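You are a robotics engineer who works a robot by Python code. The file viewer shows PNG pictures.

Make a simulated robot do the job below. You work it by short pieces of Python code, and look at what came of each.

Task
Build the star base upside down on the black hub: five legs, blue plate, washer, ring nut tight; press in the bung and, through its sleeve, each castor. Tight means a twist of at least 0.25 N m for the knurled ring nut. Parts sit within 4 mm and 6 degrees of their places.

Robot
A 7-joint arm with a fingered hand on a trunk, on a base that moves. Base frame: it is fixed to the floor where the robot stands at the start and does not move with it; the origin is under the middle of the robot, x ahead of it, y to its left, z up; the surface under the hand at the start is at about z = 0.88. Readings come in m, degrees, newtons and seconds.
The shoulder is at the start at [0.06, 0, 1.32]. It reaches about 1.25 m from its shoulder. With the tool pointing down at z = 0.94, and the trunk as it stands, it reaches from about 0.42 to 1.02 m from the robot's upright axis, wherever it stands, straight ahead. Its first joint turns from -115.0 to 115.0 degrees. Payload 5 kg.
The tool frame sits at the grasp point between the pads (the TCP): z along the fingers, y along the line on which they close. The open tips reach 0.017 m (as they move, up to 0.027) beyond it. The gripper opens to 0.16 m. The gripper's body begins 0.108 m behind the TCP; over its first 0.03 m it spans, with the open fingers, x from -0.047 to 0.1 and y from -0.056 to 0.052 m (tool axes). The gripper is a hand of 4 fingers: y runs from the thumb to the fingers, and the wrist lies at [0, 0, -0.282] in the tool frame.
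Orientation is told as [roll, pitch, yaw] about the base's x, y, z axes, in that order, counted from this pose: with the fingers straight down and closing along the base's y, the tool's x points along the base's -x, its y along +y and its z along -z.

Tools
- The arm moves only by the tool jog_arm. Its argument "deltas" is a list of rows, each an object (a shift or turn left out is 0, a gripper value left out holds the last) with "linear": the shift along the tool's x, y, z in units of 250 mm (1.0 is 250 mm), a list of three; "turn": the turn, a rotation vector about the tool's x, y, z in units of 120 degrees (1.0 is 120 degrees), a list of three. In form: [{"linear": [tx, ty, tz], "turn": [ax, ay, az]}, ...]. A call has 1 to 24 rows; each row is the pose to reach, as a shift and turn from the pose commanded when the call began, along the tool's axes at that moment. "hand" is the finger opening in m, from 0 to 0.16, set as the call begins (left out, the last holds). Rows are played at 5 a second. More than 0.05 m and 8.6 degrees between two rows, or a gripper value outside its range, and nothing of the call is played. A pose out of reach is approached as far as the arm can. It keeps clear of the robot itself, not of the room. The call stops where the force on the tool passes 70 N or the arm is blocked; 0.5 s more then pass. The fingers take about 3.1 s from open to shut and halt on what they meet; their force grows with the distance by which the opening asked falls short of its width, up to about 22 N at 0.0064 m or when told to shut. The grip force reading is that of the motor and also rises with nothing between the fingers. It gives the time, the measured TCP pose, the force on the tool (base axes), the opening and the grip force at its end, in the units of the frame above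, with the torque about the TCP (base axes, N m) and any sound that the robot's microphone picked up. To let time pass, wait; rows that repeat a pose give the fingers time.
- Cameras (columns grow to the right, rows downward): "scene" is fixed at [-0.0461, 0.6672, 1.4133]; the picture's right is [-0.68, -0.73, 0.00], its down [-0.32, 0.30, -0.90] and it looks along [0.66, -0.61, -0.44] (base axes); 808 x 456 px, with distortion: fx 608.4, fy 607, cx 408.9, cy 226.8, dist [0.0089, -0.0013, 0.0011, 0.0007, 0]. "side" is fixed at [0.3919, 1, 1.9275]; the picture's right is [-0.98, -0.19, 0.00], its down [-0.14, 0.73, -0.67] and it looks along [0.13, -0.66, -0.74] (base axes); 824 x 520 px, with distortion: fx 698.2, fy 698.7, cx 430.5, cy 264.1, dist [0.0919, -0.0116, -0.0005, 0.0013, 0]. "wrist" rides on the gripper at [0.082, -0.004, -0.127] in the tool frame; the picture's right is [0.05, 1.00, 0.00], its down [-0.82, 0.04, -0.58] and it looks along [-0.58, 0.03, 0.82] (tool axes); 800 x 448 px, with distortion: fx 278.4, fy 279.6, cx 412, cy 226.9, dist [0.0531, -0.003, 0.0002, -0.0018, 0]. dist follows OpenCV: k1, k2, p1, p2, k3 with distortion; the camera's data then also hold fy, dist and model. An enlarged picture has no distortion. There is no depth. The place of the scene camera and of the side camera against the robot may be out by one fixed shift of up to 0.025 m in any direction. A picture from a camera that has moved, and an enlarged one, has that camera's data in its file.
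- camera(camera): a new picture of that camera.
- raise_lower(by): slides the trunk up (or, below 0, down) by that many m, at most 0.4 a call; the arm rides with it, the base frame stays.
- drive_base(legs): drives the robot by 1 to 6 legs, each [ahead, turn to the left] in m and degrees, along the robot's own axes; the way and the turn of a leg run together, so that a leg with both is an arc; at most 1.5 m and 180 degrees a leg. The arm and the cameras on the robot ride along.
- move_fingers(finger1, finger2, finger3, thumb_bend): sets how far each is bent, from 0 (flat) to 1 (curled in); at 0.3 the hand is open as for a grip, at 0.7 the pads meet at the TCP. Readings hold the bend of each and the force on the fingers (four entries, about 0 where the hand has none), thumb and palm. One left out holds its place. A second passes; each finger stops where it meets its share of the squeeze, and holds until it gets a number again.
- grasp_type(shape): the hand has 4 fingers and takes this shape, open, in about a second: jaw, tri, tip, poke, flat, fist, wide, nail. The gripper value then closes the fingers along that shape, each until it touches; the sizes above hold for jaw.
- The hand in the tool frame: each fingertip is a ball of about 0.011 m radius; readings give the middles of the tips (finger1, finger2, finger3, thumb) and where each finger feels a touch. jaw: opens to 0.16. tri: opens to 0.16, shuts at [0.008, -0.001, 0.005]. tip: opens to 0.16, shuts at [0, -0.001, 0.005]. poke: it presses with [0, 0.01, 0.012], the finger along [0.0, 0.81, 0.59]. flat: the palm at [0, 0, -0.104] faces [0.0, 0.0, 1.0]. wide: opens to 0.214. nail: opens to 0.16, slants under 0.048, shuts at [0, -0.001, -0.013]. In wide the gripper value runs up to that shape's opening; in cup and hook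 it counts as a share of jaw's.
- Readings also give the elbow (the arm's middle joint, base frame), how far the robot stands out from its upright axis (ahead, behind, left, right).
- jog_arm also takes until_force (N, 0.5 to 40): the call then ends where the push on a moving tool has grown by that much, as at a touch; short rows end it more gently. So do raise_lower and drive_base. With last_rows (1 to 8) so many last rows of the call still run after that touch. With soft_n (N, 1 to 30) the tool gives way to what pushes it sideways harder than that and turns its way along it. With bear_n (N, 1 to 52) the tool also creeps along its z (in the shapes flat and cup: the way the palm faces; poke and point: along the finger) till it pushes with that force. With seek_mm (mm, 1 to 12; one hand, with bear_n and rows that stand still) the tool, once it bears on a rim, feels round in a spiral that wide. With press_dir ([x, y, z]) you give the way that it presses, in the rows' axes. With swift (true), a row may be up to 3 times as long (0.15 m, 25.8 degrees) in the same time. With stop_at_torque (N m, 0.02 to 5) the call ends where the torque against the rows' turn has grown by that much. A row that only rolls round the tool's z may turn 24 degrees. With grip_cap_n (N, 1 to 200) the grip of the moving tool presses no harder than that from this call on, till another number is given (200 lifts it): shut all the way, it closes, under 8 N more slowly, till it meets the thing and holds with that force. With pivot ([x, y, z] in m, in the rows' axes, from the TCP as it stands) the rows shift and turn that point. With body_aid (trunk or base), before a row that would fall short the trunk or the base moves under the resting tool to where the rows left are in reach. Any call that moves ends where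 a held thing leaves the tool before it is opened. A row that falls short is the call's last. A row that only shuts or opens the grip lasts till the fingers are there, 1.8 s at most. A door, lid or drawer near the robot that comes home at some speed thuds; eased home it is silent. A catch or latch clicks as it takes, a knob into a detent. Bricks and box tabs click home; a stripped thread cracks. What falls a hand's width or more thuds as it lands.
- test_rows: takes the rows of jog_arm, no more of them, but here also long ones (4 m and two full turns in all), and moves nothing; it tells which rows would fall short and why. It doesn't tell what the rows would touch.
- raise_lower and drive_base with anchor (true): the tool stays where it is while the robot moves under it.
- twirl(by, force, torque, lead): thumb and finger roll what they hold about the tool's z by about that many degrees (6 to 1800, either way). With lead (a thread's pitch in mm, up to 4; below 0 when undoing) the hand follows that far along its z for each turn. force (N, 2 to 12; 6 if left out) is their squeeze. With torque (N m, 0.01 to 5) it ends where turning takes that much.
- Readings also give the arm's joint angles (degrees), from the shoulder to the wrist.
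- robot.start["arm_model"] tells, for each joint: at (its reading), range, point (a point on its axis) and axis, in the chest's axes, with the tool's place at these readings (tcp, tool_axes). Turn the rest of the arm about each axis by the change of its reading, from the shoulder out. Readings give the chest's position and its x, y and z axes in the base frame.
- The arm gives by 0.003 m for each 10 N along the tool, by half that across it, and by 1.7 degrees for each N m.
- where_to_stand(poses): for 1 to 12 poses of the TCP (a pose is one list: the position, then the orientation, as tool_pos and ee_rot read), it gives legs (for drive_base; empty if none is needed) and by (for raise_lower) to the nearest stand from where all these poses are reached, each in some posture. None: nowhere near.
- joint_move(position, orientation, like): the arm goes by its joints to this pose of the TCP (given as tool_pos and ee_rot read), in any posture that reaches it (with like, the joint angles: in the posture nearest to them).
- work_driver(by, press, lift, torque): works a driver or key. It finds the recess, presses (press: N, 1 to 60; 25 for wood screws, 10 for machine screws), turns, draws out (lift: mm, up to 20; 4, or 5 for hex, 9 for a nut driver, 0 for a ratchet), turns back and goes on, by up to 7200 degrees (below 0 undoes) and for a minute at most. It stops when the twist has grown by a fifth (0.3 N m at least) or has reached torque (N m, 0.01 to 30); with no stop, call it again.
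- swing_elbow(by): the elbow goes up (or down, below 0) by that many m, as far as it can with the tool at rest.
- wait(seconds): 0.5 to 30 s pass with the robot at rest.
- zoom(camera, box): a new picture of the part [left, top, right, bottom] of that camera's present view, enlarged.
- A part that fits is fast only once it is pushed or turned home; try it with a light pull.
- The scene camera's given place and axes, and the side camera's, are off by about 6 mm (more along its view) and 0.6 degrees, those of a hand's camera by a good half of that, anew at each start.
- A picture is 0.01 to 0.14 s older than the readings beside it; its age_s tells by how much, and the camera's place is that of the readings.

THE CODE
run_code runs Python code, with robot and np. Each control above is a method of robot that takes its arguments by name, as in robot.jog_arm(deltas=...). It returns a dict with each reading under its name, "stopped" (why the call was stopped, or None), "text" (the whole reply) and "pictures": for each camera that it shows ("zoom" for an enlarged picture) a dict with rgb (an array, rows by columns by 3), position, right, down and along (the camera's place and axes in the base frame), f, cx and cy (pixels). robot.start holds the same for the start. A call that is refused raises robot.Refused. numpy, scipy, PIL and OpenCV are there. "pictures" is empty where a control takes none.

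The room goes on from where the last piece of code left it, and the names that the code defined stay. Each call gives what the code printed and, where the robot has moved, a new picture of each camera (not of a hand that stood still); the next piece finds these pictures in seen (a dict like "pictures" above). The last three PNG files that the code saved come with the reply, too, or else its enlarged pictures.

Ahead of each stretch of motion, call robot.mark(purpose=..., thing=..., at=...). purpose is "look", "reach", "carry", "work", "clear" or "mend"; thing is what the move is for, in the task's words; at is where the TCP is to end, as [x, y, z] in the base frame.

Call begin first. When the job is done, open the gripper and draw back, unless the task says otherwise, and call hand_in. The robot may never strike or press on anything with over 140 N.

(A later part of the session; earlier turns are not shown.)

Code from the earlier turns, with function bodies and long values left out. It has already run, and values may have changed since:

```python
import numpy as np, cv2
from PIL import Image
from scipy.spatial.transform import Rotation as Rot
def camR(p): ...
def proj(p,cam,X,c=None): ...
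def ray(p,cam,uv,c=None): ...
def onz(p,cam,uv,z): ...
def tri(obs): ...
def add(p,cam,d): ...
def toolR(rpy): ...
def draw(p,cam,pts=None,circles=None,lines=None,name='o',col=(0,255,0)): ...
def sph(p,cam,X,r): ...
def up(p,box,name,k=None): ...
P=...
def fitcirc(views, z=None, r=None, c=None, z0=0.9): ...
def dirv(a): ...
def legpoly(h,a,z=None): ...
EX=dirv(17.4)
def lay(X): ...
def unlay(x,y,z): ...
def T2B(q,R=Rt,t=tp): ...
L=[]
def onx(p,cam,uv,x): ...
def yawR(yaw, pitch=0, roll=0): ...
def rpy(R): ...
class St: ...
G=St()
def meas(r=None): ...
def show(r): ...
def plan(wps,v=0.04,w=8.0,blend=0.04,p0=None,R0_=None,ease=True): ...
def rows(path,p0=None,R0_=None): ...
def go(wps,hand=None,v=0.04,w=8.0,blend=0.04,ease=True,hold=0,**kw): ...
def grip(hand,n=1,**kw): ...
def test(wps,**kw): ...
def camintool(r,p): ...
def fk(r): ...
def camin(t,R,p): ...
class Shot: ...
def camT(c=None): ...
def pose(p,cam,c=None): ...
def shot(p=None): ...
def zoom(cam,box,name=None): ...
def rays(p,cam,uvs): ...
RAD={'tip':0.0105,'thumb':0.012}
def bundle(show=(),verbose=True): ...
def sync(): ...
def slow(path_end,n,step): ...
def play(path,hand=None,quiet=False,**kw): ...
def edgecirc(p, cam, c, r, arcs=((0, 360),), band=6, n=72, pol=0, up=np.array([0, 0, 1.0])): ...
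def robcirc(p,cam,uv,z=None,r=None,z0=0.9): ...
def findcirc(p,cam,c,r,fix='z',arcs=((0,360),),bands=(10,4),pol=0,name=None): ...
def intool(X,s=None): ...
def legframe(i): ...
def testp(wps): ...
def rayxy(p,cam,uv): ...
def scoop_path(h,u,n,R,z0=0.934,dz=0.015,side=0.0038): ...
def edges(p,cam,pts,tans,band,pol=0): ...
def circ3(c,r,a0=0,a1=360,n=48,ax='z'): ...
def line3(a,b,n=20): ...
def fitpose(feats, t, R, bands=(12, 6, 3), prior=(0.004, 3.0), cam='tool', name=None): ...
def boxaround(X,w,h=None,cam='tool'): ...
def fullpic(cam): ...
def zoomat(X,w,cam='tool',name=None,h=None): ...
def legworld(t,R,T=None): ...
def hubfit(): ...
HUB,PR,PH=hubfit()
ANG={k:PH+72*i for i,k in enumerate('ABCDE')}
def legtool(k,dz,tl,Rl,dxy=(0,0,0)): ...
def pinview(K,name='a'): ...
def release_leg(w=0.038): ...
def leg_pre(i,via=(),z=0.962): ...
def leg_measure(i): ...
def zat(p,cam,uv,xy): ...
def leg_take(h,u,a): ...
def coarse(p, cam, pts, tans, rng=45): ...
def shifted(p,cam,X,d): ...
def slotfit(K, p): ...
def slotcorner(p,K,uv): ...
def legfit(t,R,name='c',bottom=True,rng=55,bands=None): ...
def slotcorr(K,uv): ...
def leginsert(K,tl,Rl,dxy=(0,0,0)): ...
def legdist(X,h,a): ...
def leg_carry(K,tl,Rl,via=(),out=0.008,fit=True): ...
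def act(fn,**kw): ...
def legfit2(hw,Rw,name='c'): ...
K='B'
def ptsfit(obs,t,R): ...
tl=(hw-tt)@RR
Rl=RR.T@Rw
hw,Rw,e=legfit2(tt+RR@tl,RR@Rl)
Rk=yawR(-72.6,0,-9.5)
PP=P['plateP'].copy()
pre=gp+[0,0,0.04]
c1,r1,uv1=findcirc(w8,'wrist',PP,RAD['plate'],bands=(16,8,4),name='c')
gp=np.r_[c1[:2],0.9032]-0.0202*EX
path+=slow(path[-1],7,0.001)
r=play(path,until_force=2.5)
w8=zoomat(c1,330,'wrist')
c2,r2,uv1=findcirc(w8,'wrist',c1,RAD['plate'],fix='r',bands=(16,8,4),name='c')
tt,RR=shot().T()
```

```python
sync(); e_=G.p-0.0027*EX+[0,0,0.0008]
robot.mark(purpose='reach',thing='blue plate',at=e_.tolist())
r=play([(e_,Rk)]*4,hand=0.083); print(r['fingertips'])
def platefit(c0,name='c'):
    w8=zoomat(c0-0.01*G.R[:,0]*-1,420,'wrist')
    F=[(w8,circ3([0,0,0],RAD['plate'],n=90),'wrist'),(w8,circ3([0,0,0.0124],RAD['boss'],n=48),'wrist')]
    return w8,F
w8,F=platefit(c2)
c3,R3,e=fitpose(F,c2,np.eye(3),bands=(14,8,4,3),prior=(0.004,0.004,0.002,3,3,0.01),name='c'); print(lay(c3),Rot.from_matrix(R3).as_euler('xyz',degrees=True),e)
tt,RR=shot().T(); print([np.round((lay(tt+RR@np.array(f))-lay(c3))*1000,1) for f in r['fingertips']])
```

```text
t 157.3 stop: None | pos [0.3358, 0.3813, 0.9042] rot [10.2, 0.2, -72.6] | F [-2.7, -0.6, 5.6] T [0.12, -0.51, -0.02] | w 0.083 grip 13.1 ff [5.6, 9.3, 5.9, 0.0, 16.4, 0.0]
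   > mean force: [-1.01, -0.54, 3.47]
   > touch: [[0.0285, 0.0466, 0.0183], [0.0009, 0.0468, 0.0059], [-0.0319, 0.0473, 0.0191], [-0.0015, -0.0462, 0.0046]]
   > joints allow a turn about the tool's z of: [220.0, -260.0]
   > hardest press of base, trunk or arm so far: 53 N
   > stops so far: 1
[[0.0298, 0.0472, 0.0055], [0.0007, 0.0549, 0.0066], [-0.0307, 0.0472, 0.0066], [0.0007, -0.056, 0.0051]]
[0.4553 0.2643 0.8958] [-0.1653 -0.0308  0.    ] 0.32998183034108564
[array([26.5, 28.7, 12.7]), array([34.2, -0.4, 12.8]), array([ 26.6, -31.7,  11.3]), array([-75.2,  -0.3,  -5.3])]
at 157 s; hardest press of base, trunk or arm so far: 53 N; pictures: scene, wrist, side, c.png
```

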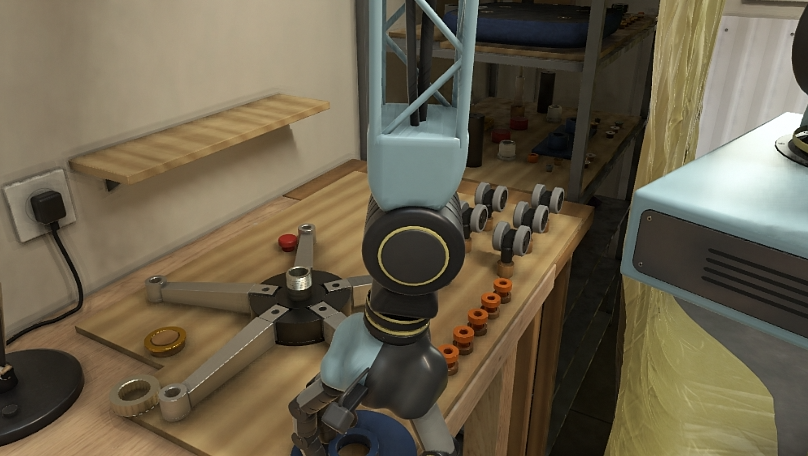

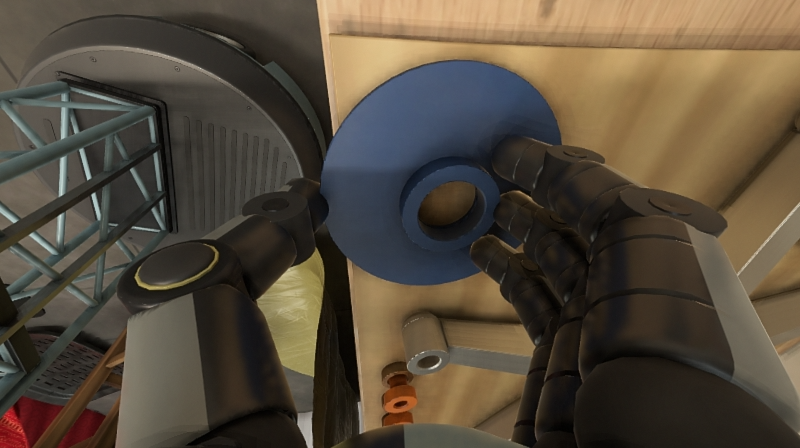

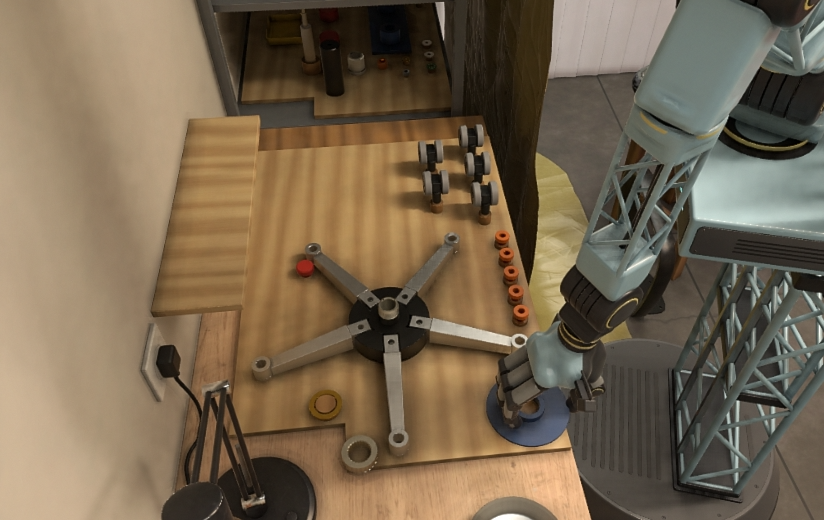

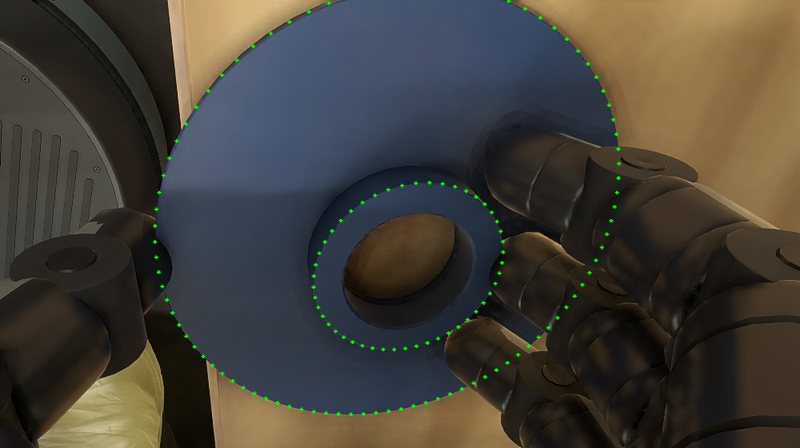

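```python
import inspect
print(G.p, rpy(G.R))
print(G.r['text'])
fullpic('scene'); fullpic('side'); fullpic('wrist')
print(P)
```

```text
[0.3365 0.3822 0.904 ] [  9.5   0.  -72.6]
t: 157.3
tool_pos: [0.3358, 0.3813, 0.9042]
ee_rot: [10.2, 0.2, -72.6]
wrist_force: [-2.7, -0.6, 5.6]
mean force: [-1.01, -0.54, 3.47]
wrist_torque: [0.12, -0.51, -0.02]
width: 0.083
grip_force: 13.1
shape: jaw
bend: [0.52, 0.48, 0.52, 0.48]
finger forces: [5.6, 9.3, 5.9, 0.0, 16.4, 0.0]
fingertips: [[0.0298, 0.0472, 0.0055], [0.0007, 0.0549, 0.0066], [-0.0307, 0.0472, 0.0066], [0.0007, -0.056, 0.0051]]
touch: [[0.0285, 0.0466, 0.0183], [0.0009, 0.0468, 0.0059], [-0.0319, 0.0473, 0.0191], [-0.0015, -0.0462, 0.0046]]
joint angles: [-64.3, 45.3, -6.9, 134.4, 13.7, -7.4, 28.7]
elbow: [0.2346, 0.3446, 1.642]
joints allow a turn about the tool's z of: [220.0, -260.0]
trunk travel left (down, up): [-0.676, 0.314]
robot x, y, heading: [0.0036, -0.0003, 0.1]
stands out: [0.422, 0.31, 0.476, 0.35]
chest position: [-0.0002, 0.0007, 1.3213]
chest axes: [[1.0, 0.0003, 0.0002], [-0.0003, 1.0, -0.0001], [-0.0002, 0.0001, 1.0]]
hardest press of base, trunk or arm so far: 53 N
stops so far: 1
{'b1': array([ 0.7223, -0.0195,  0.9317]), 'b2': array([ 0.7492, -0.011 ,  0.9321]), 'b3': array([ 0.723 , -0.0195,  0.8956]), 'b4': array([ 0.7704, -0.1547,  0.918 ]), 'b5': array([ 0.7884, -0.1498,  0.9181]), 'bung': array([0.8068, 0.1737, 0.9138]), 'corn': array([ 0.5229, -0.3227,  0.8926]), 'h1': array([0.7295, 0.0052, 0.9321]), 'h2': array([0.7829, 0.022 , 0.932 ]), 'h3': array([0.8362, 0.0389, 0.932 ]), 'h4': array([0.8894, 0.056 , 0.932 ]), 'h5': array([ 0.9717, -0.0788,  0.932 ]), 'notch': array([0.6432, 0.471 , 0.8927]), 'pA': array([0.6602, 0.307 , 0.9259]), 'pB': array([0.6   , 0.3271, 0.9259]), 'pC': array([0.5624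, 0.276 , 0.9259]), 'pD': array([0.5995, 0.2246, 0.9259]), 'pE': array([0.66  , 0.2433, 0.9258]), 'plate': array([0.5391, 0.0656, 0.9054]), 'post': array([0.616 , 0.2761, 0.9679]), 's1': array([ 0.7832, -0.1648,  0.9258]), 's2': array([ 0.8366, -0.1476,  0.9257]), 's3': array([ 0.8899, -0.1309,  0.9257]), 's4': array([ 0.9435, -0.1138,  0.9257]), 's5': array([0.9243, 0.0927, 0.9257]), 't1': array([0.7139, 0.0157, 0.9321]), 't2': array([0.7363, 0.0227, 0.9321]), 't3': array([0.7141, 0.0153, 0.8986]), 't4': array([0.7364, 0.0228, 0.8987]), 'v1': array([0.3892, 0.2066, 0.921 ]), 'v2': array([0.4037, 0.1609, 0.921 ]), 'v3': array([0.4183, 0.1152, 0.921 ]), 'v4': array([0.4323, 0.0697, 0.921 ]), 'v5': array([0.4469, 0.0241, 0.921 ]), 'wash': array([0.6809, 0.4515, 0.9072]), 'boss': array([0.541 , 0.0664, 0.9085]), 'platet': array([0.5411, 0.0663, 0.8962]), 'nut': array([0.5971, 0.4519, 0.9086]), 'bossnow': array([0.5512, 0.0726, 0.9081]), 'plateP': array([0.3563, 0.387 , 0.8957]), 'cBL': array([0.6186, 0.5472, 0.8925]), 'cFL': array([0.2822, 0.4403, 0.8926]), 'nutP': array([0.6046, 0.5223, 0.9084])}
at 157 s; hardest press of base, trunk or arm so far: 53 N; pictures: none, as the robot has not moved
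```

```python
for c in ['scene','side','wrist']:
    p=robot.camera(camera=c)['pictures'][c]; Image.fromarray(p['rgb']).save(c+'_now.png')
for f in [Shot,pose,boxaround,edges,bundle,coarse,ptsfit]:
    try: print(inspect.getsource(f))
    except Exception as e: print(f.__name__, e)
print(c3,R3)
```

```text
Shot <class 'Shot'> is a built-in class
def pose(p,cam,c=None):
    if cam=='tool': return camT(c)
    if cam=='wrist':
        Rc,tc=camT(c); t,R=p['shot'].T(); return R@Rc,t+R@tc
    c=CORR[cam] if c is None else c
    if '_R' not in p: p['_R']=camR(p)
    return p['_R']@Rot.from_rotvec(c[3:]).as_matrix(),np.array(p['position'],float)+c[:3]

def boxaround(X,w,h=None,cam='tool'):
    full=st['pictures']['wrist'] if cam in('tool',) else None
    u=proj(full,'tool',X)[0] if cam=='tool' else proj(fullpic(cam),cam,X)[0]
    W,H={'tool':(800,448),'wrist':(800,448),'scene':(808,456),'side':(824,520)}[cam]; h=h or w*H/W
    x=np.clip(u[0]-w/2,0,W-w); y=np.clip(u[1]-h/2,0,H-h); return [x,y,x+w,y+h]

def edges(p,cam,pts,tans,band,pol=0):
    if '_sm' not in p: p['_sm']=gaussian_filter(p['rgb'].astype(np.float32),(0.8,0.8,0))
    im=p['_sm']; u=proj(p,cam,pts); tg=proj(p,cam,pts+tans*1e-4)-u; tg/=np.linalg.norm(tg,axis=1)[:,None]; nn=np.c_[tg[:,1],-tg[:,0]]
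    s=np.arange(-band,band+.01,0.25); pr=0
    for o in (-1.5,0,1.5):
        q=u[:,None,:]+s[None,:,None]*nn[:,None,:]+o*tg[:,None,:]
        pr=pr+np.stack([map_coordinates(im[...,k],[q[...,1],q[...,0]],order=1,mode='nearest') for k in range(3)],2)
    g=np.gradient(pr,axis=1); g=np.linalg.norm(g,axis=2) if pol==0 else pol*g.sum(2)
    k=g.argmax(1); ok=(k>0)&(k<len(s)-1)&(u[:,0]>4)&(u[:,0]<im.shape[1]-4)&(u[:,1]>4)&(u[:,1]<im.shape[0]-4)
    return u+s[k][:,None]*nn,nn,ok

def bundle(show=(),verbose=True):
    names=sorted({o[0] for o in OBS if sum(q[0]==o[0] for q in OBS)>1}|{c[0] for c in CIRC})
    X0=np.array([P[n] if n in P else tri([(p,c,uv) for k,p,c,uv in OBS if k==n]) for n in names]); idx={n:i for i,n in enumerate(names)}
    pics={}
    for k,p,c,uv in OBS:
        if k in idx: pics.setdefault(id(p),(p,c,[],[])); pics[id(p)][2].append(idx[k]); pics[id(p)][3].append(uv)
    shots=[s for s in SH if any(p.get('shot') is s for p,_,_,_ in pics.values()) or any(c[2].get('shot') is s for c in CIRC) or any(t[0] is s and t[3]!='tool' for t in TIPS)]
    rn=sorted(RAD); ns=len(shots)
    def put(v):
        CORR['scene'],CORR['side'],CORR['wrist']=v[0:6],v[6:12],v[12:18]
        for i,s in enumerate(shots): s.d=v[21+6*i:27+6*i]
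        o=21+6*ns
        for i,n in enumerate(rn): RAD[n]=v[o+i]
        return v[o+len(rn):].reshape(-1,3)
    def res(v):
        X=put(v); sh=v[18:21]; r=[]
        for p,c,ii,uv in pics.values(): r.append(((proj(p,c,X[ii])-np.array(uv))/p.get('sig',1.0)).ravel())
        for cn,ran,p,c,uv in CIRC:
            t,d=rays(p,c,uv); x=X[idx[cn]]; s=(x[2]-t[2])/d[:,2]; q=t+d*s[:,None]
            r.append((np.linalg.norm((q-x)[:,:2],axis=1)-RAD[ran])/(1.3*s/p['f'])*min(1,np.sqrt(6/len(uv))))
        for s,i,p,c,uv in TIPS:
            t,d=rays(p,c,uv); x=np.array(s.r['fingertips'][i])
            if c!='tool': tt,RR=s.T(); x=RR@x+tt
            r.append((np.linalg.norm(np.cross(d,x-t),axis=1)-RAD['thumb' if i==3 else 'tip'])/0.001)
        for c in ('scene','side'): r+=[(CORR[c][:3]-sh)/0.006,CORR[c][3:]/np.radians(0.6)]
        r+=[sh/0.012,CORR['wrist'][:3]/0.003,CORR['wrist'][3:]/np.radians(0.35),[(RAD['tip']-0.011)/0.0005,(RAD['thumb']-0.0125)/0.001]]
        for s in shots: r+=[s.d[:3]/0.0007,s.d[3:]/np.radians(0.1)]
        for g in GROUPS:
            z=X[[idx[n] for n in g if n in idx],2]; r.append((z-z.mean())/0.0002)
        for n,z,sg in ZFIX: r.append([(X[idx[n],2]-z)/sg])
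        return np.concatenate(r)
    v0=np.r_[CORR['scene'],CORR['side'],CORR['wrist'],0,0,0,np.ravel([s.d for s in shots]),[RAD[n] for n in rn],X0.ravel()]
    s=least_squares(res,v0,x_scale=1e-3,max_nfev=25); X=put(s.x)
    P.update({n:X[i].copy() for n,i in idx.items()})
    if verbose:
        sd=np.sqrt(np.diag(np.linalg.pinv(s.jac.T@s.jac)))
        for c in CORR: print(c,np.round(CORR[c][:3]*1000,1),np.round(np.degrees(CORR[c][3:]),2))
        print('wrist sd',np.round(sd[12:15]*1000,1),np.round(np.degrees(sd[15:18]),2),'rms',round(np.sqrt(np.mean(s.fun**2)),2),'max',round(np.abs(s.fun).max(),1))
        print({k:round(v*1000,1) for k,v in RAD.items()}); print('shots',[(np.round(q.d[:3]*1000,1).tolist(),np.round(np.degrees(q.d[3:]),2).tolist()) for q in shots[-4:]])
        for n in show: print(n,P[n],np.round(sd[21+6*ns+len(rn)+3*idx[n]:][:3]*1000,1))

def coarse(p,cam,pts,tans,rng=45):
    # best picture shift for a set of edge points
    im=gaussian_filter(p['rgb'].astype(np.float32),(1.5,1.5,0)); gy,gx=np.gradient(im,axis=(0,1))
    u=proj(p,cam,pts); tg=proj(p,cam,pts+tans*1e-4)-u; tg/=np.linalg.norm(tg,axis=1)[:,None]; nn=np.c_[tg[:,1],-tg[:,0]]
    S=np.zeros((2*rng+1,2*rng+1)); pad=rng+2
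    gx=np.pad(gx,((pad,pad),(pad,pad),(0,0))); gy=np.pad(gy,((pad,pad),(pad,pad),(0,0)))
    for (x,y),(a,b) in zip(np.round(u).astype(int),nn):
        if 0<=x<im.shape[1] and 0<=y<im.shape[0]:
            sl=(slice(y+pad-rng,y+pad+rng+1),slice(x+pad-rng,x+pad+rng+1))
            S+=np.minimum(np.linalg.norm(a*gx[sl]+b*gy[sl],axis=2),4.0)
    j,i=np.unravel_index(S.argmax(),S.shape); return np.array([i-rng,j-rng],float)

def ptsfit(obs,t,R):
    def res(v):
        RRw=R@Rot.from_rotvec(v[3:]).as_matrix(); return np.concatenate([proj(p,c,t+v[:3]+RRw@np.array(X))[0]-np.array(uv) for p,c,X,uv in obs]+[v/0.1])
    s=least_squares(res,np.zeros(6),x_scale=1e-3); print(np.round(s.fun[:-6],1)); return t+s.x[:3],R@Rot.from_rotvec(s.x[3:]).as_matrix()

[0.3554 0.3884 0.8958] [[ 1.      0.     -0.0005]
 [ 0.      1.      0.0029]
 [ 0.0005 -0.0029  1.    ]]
at 157 s; hardest press of base, trunk or arm so far: 53 N; pictures: scene_now.png, side_now.png, wrist_now.png
```

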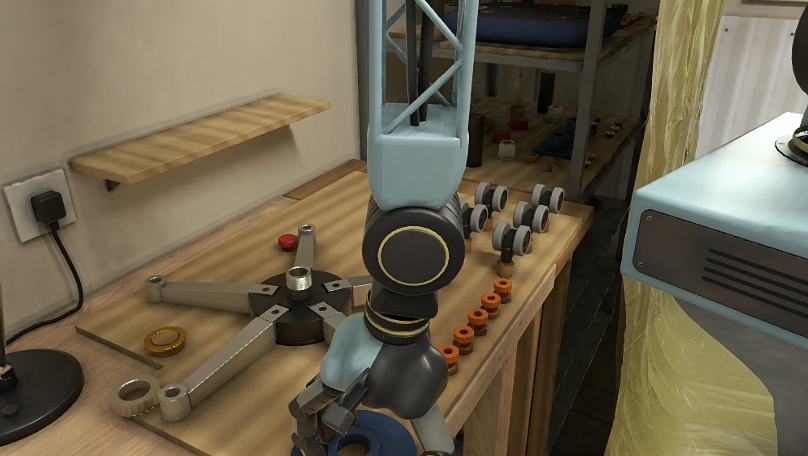

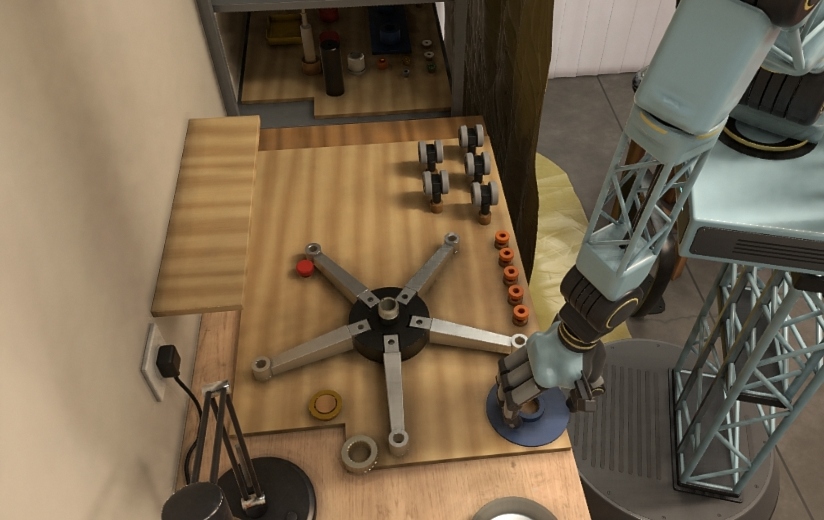

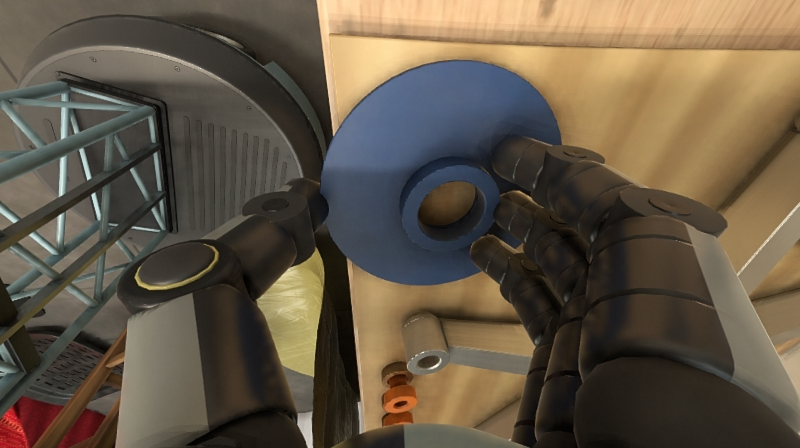

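```python
robot.mark(purpose='carry',thing='blue plate',at=[0.60,0.26,0.95])
path=[(G.p+np.array([0,0,z]),G.R) for z in (0.001,0.002,0.0035,0.005,0.007,0.009)]
r=play(path); print(r['fingertips'],r['touch'])
zoom('wrist',[260,30,660,300],'a'); zoom('side',[460,340,620,460],'b')
```

```text
t 159.0 stop: None | pos [0.3373, 0.3812, 0.9142] rot [9.4, 0.3, -72.6] | F [0.2, 0.3, 2.9] T [0.0, -0.01, -0.03] | w 0.0817 grip 2.3 ff [0.0, 1.8, 0.0, 0.0, 1.3, 0.0]
   > touch: [-, [0.0, 0.0474, 0.014], -, [-0.0015, -0.0465, 0.0107]]
   > joints allow a turn about the tool's z of: [220.0, -280.0]
   > hardest press of base, trunk or arm so far: 53 N
   > stops so far: 1
[[0.0296, 0.0477, 0.0063], [-0.0002, 0.0519, 0.0061], [-0.0304, 0.0481, 0.006], [0.0002, -0.056, 0.0042]] [None, [0.0, 0.0474, 0.014], None, [-0.0015, -0.0465, 0.0107]]
at 159 s; hardest press of base, trunk or arm so far: 53 N; pictures: scene, wrist, side, a.png, b.png
```

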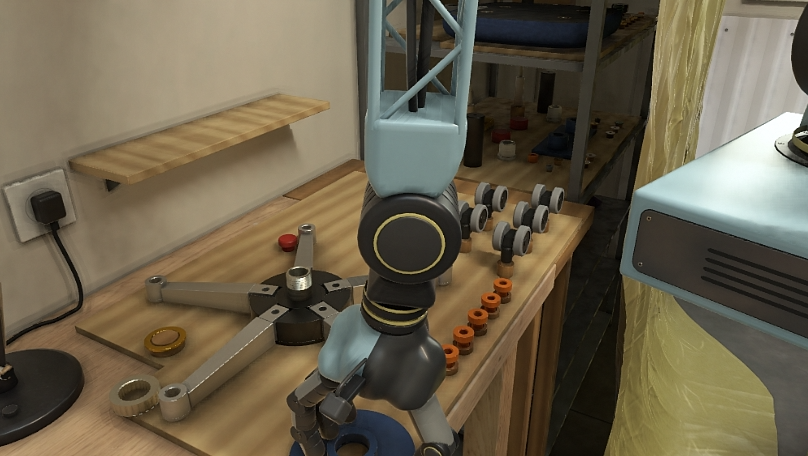

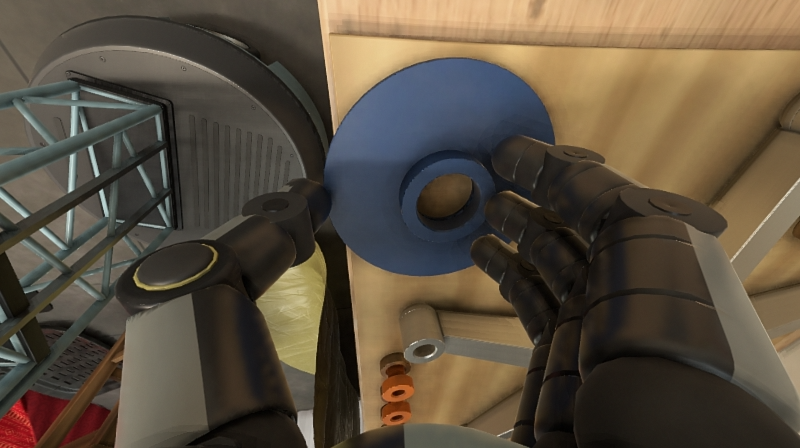

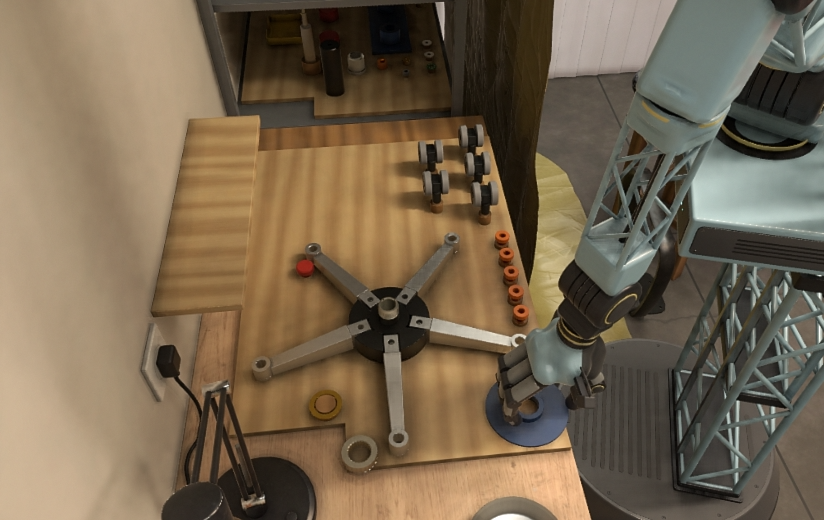

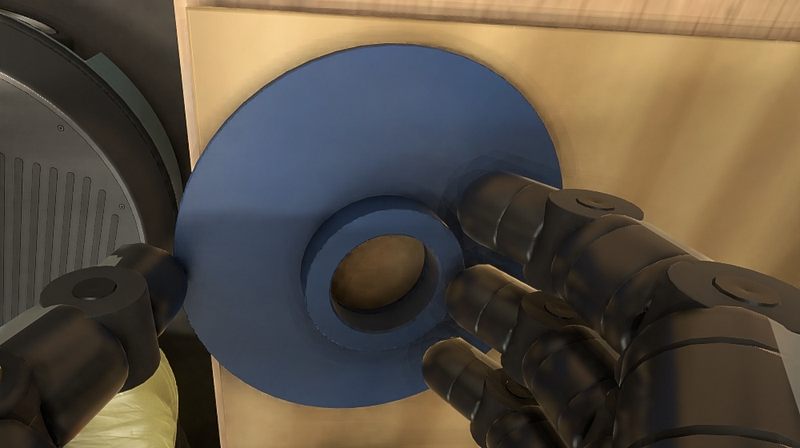

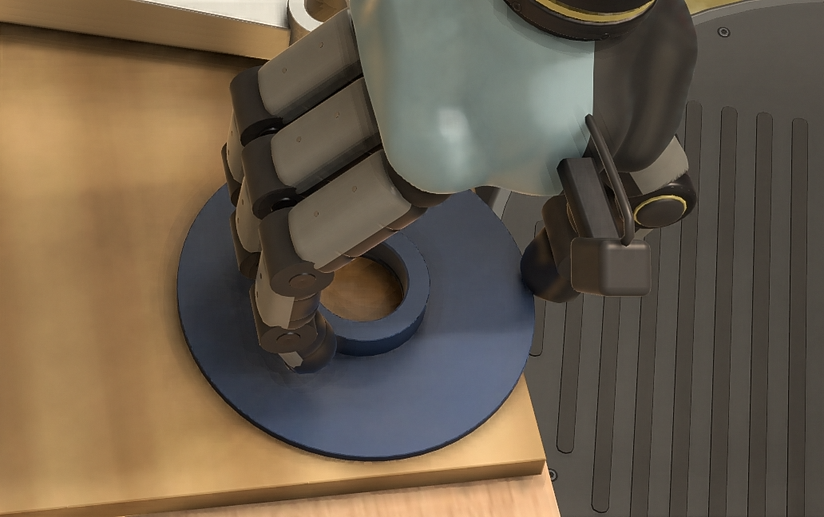

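```python
w8,F=platefit(c3)
c4,R4,rms=fitpose(F,c3.copy(),R3.copy(),cam='wrist',name='a'); print(c4,lay(c4),rpy_(R4) if 'rpy_' in globals() else np.degrees(Rot.from_matrix(R4).as_rotvec()),rms)
ps=zoom('side',[440,380,640,520]); 
L=[[unlay([0.401,0.336,0.8923]),unlay([0.401,0.1,0.8923])],[unlay([0.401,0.336,0.8923]),unlay([0.7,0.336,0.8923])],[unlay([0.394,0.1,0.88]),unlay([0.394,0.5,0.88])],[unlay([0.39,0.40,0.88]),unlay([0.6,0.40,0.88])]]
draw(ps,'side',lines=[np.linspace(l[0],l[1],20) for l in L],name='b')
pw=zoom('wrist',[280,0,680,224]); draw(pw,'wrist',lines=[np.linspace(l[0],l[1],20) for l in L],name='c')
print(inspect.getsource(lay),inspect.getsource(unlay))
```

```text
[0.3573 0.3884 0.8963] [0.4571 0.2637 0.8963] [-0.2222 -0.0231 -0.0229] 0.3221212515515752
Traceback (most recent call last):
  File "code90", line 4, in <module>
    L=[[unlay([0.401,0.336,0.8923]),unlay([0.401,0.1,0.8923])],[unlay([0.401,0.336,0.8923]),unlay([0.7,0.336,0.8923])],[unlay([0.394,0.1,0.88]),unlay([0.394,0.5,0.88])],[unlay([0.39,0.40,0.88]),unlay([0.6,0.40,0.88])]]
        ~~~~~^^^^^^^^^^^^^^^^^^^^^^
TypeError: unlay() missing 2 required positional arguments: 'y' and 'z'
at 159 s; hardest press of base, trunk or arm so far: 53 N; pictures: a.png
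```

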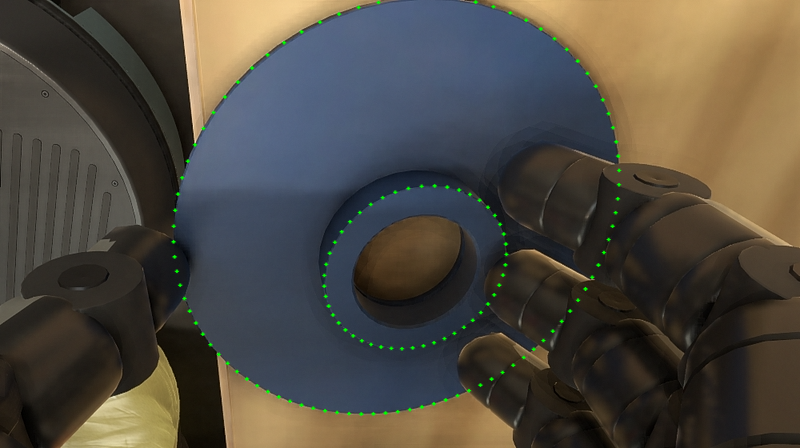

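```python
U=lambda x,y,z: unlay(x,y,z)
L=[[U(0.401,0.336,0.8923),U(0.401,0.1,0.8923)],[U(0.401,0.336,0.8923),U(0.7,0.336,0.8923)],[U(0.394,0.1,0.88),U(0.394,0.5,0.88)],[U(0.39,0.40,0.88),U(0.6,0.40,0.88)]]
ps=zoom('side',[420,380,642,520]); 
draw(ps,'side',lines=[np.linspace(l[0],l[1],20) for l in L],name='b')
pw=zoom('wrist',[280,0,680,224]); draw(pw,'wrist',lines=[np.linspace(l[0],l[1],20) for l in L],name='c')
```

```text
at 159 s; hardest press of base, trunk or arm so far: 53 N; pictures: b.png, c.png
```

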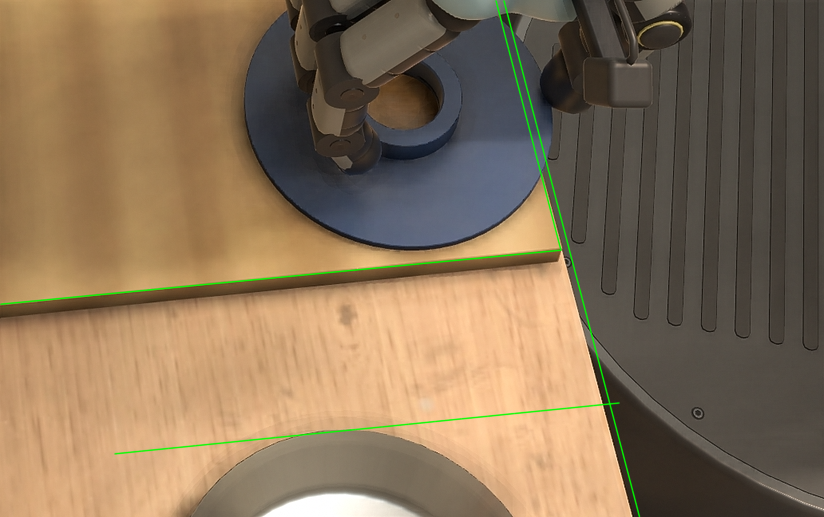

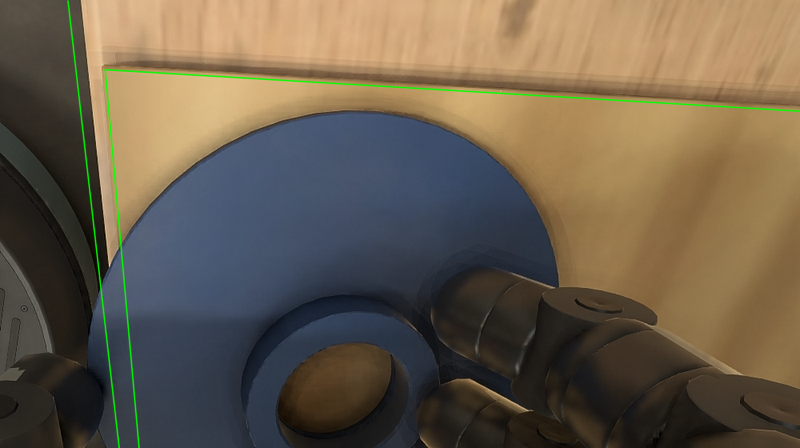

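```python
robot.mark(purpose='mend',thing='blue plate',at=U(0.418,0.292,0.9065).tolist())
sync()
cA=np.array([0.4571,0.2637]); cB=np.array([0.430,0.3095])
def tcpk(f,z=0.9065):
    c=cA+f*(cB-cA); a=55*f
    return U(c[0]-0.0212*np.cos(np.radians(a)),c[1]-0.0212*np.sin(np.radians(a)),z), yawR(-72.6+a,0,-9.5)
r=go([tcpk(0)],hand=0.093,v=0.003)
r=grip(0.085); print(r['fingertips'],r['touch'])
r=go([tcpk(f) for f in (0.25,0.5,0.75,1)],v=0.008,w=7,blend=0.01)
print(r['fingertips'],r['touch'])
c0=U(*cB,0.8958); w8,F=platefit(c0)
c4,R4,rms=fitpose(F,c0,np.eye(3),bands=(20,10,5,3),cam='wrist',name='a'); print(c4,lay(c4),np.degrees(Rot.from_matrix(R4).as_rotvec()),rms)
```

```text
t 160.9 stop: None | pos [0.339, 0.3832, 0.9056] rot [9.3, 0.3, -72.6] | F [0.5, 0.2, 0.5] T [-0.02, 0.02, 0.03] | w 0.0938 grip 0.1 ff [0.1, 0.3, 0.1, 0.0, 0.1, 0.0]
   > joints allow a turn about the tool's z of: [220.0, -270.0]
   > hardest press of base, trunk or arm so far: 53 N
   > stops so far: 1
t 162.0 stop: None | pos [0.3368, 0.3841, 0.9062] rot [9.8, 0.2, -72.6] | F [-1.8, -0.9, 1.9] T [0.07, -0.22, 0.01] | w 0.0812 grip 4.4 ff [2.8, 6.8, 3.0, 0.1, 7.8, 0.0]
   > mean force: [-0.92, -0.31, 1.11]
   > touch: [[0.0289, 0.047, 0.0177], [0.0004, 0.0513, 0.0059], [-0.0319, 0.0479, 0.0179], [-0.0017, -0.043, 0.0064]]
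   > joints allow a turn about the tool's z of: [220.0, -270.0]
   > hardest press of base, trunk or arm so far: 53 N
   > stops so far: 1
[[0.03, 0.0472, 0.0058], [0.0001, 0.0592, 0.0065], [-0.0305, 0.0481, 0.0054], [0.0001, -0.0536, 0.0037]] [[0.0289, 0.047, 0.0177], [0.0004, 0.0513, 0.0059], [-0.0319, 0.0479, 0.0179], [-0.0017, -0.043, 0.0064]]
t 164.7 stop: None | pos [0.312, 0.4032, 0.9058] rot [9.7, 0.0, -17.7] | F [0.0, -0.5, 0.1] T [0.07, 0.01, -0.05] | w 0.0843 grip 1.4 ff [0.1, 0.8, 1.9, 0.0, 2.2, 0.1]
   > touch: [-, [-0.0004, 0.0546, 0.0194], [-0.0275, 0.0454, 0.005], [-0.0041, -0.0453, 0.0061]]
   > joints allow a turn about the tool's z of: [300.0, -240.0]
   > hardest press of base, trunk or arm so far: 53 N
   > stops so far: 1
[[0.0303, 0.051, 0.0065], [0.0009, 0.0531, 0.0062], [-0.029, 0.0548, 0.0061], [-0.0008, -0.0559, 0.0037]] [None, [-0.0004, 0.0546, 0.0194], [-0.0275, 0.0454, 0.005], [-0.0041, -0.0453, 0.0061]]
[0.2779 0.4161 0.9514] [0.3896 0.3139 0.9514] [-0.336   3.04    0.8849] 0.8336133569296784
at 165 s; hardest press of base, trunk or arm so far: 53 N; pictures: scene, wrist, side, a.png
```

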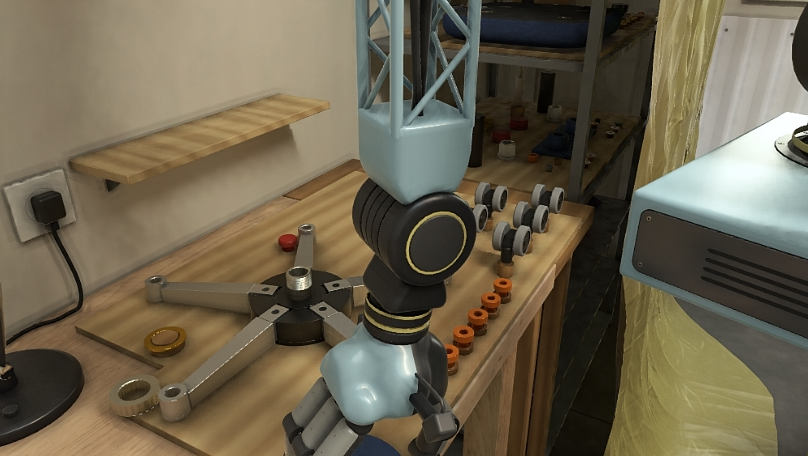

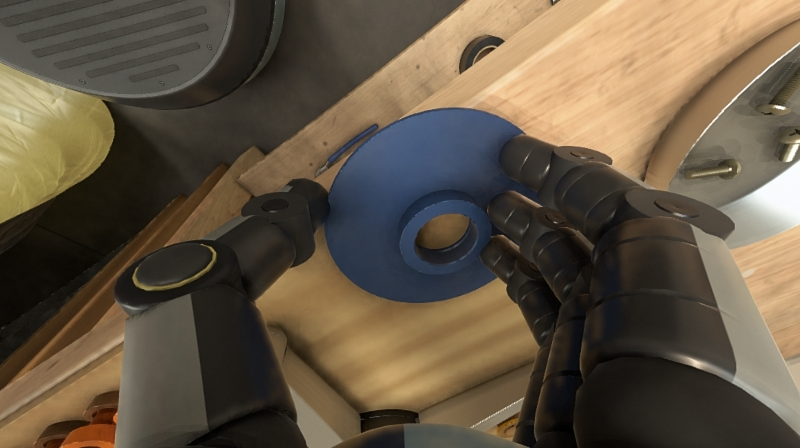

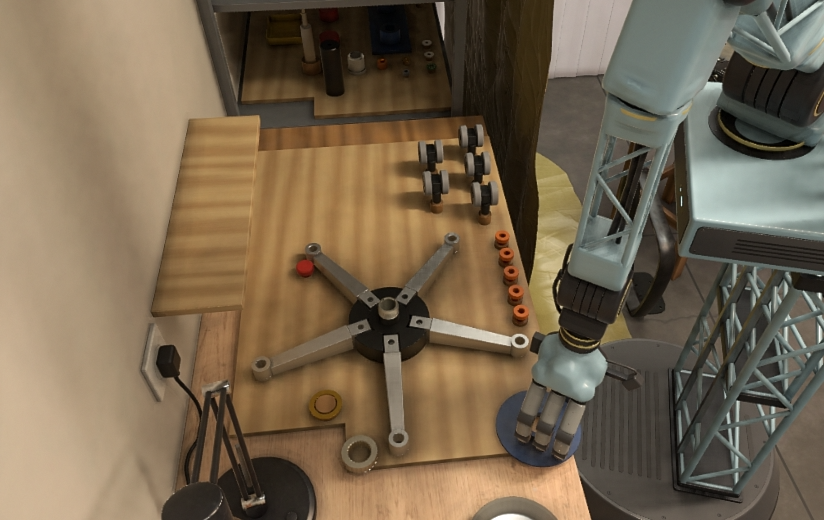

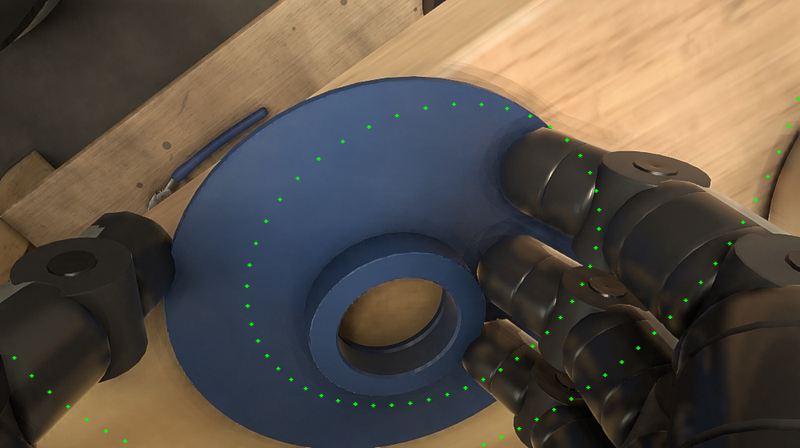

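```python
ps=zoom('side',[450,370,640,490],'b')
pw=zoom('wrist',[250,80,670,315],'c')
pc=zoom('scene',[260,370,480,456],'a')
```

```text
at 165 s; hardest press of base, trunk or arm so far: 53 N; pictures: b.png, c.png, a.png
```

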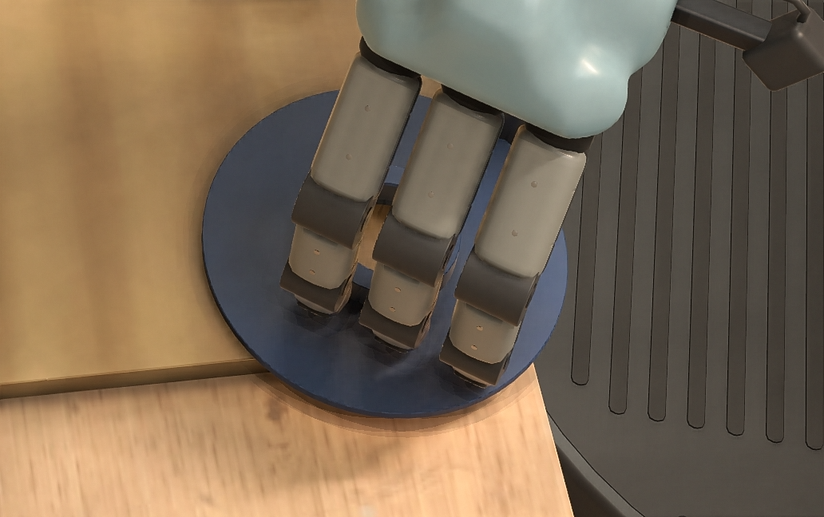

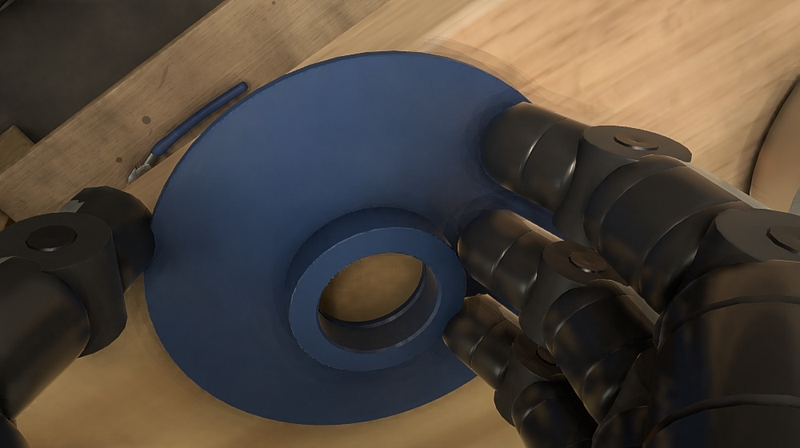

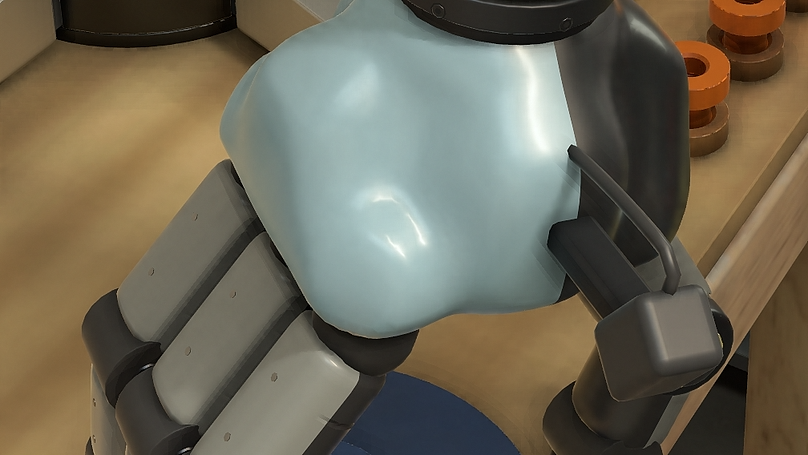

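```python
cw,rw,_=fitcirc([(pw,'wrist',[(380,51),(280,77),(175,175),(146,280),(200,382),(320,424),(430,402),(500,82)])],z=0.8958); print(lay(cw),rw,_)
cs,rs,_=fitcirc([(ps,'side',[(330,91),(240,135),(203,235),(240,330),(390,413),(500,385),(567,270)])],z=0.8958); print(lay(cs),rs,_)
F=[(pw,circ3([0,0,0],RAD['plate'],n=90),'wrist'),(pw,circ3([0,0,0.0124],RAD['boss'],n=48),'wrist'),(ps,circ3([0,0,0],RAD['plate'],n=90),'side')]
c4,R4,rms=fitpose(F,cw,np.eye(3),bands=(10,5,3),cam='wrist',name='a'); print(c4,lay(c4),np.degrees(Rot.from_matrix(R4).as_rotvec()),rms, intool(c4))
```

```text
[0.4459 0.2985 0.8958] 0.06794 0.5
[0.445  0.2963 0.8958] 0.06765 0.44
[0.3359 0.4172 0.896 ] [0.4453 0.2977 0.896 ] [-0.1523 -0.4297 -0.0053] 0.6214217756830633 [-0.018   0.0185  0.0133]
at 165 s; hardest press of base, trunk or arm so far: 53 N; pictures: a.png
```

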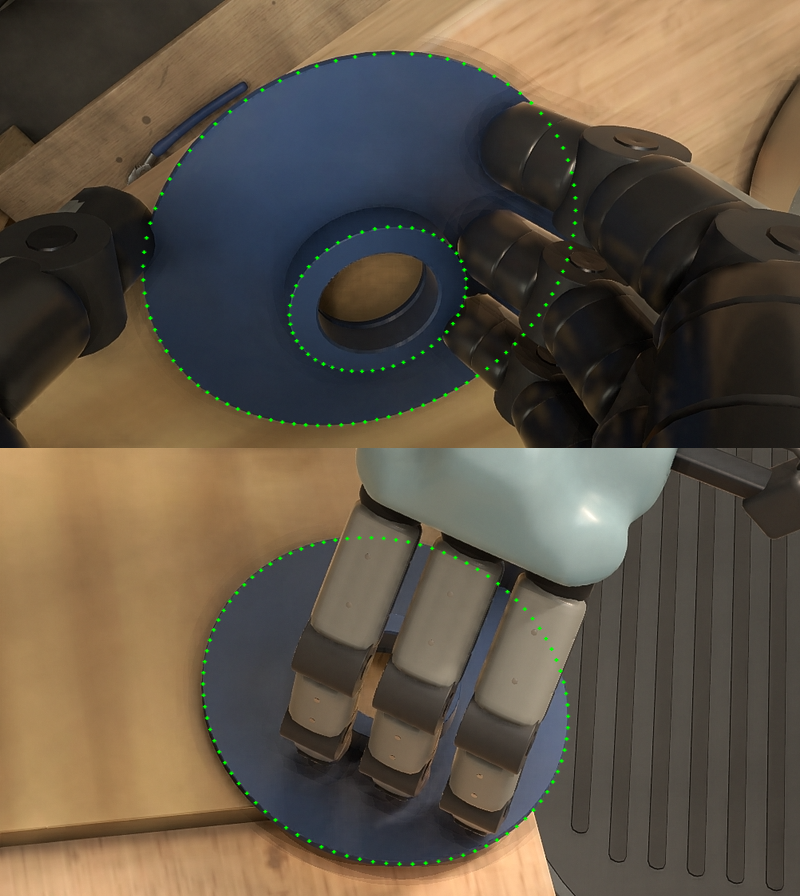

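```python
robot.mark(purpose='mend',thing='blue plate',at=U(0.402,0.304,0.907).tolist())
G.p=G.p+np.array([0,0,0]); 
r=play([(G.p+np.array([0,0,0.0008]),G.R)]*2,hand=0.077); print(r['fingertips'],r['touch'])
d=U(*cB,0)-U(0.4453,0.2977,0)
r=go([(G.p+d,None)],v=0.005); print(r['fingertips'],r['touch'])
def platenow(c0,name='a'):
    pw=zoomat(c0,420,'wrist'); ps=zoomat(c0,190,'side')
    X,T=circ3(c0,RAD['plate'],n=90); sh=coarse(ps,'side',X,T); c0=onz(ps,'side',proj(ps,'side',c0)[0]+sh,c0[2])
    F=[(pw,circ3([0,0,0],RAD['plate'],n=90),'wrist'),(pw,circ3([0,0,0.0124],RAD['boss'],n=48),'wrist'),(ps,circ3([0,0,0],RAD['plate'],n=90),'side')]
    c,R,rms=fitpose(F,c0,np.eye(3),bands=(10,5,3),cam='wrist',name=name); print(c,lay(c),np.degrees(Rot.from_matrix(R).as_rotvec()),rms, intool(c)); return c,R
c4,R4=platenow(U(*cB,0.8958))
```

```text
t 165.8 stop: None | pos [0.3127, 0.4032, 0.9063] rot [9.8, 0.3, -17.6] | F [-1.7, -2.3, 1.6] T [0.16, 0.08, 0.06] | w 0.0797 grip 9.6 ff [4.5, 4.1, 6.4, 0.0, 11.1, 0.0]
   > touch: [[0.0285, 0.0448, 0.0182], [-0.0055, 0.0457, 0.0058], [-0.028, 0.0458, 0.006], [-0.0027, -0.0433, 0.0059]]
   > joints allow a turn about the tool's z of: [300.0, -240.0]
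   > hardest press of base, trunk or arm so far: 53 N
   > stops so far: 1
[[0.0303, 0.0451, 0.0063], [-0.0001, 0.0514, 0.0069], [-0.0301, 0.0539, 0.0069], [0.0002, -0.0531, 0.0034]] [[0.0285, 0.0448, 0.0182], [-0.0055, 0.0457, 0.0058], [-0.028, 0.0458, 0.006], [-0.0027, -0.0433, 0.0059]]
t 167.7 stop: None | pos [0.2938, 0.4118, 0.9061] rot [9.7, 0.2, -17.7] | F [0.9, -0.3, 4.9] T [0.22, 0.14, -0.07] | w 0.0801 grip 11.4 ff [5.8, 3.3, 7.7, 0.0, 10.1, 0.0]
   > touch: [[0.0272, 0.0478, 0.019], [-0.0063, 0.0445, 0.0049], [-0.0282, 0.0464, 0.0062], [-0.003, -0.0445, 0.0061]]
   > joints allow a turn about the tool's z of: [290.0, -220.0]
   > hardest press of base, trunk or arm so far: 53 N
   > stops so far: 1
[[0.0304, 0.0469, 0.0055], [-0.0004, 0.05, 0.0057], [-0.0301, 0.0535, 0.0063], [0.0002, -0.0531, 0.0034]] [[0.0272, 0.0478, 0.019], [-0.0063, 0.0445, 0.0049], [-0.0282, 0.0464, 0.0062], [-0.003, -0.0445, 0.0061]]
[0.3176 0.4257 0.8957] [0.4304 0.3112 0.8957] [-0.3127 -0.3557  2.0912] 0.4965357561543482 [-0.0189  0.0191  0.0138]
at 168 s; hardest press of base, trunk or arm so far: 53 N; pictures: scene, wrist, side, a.png
```

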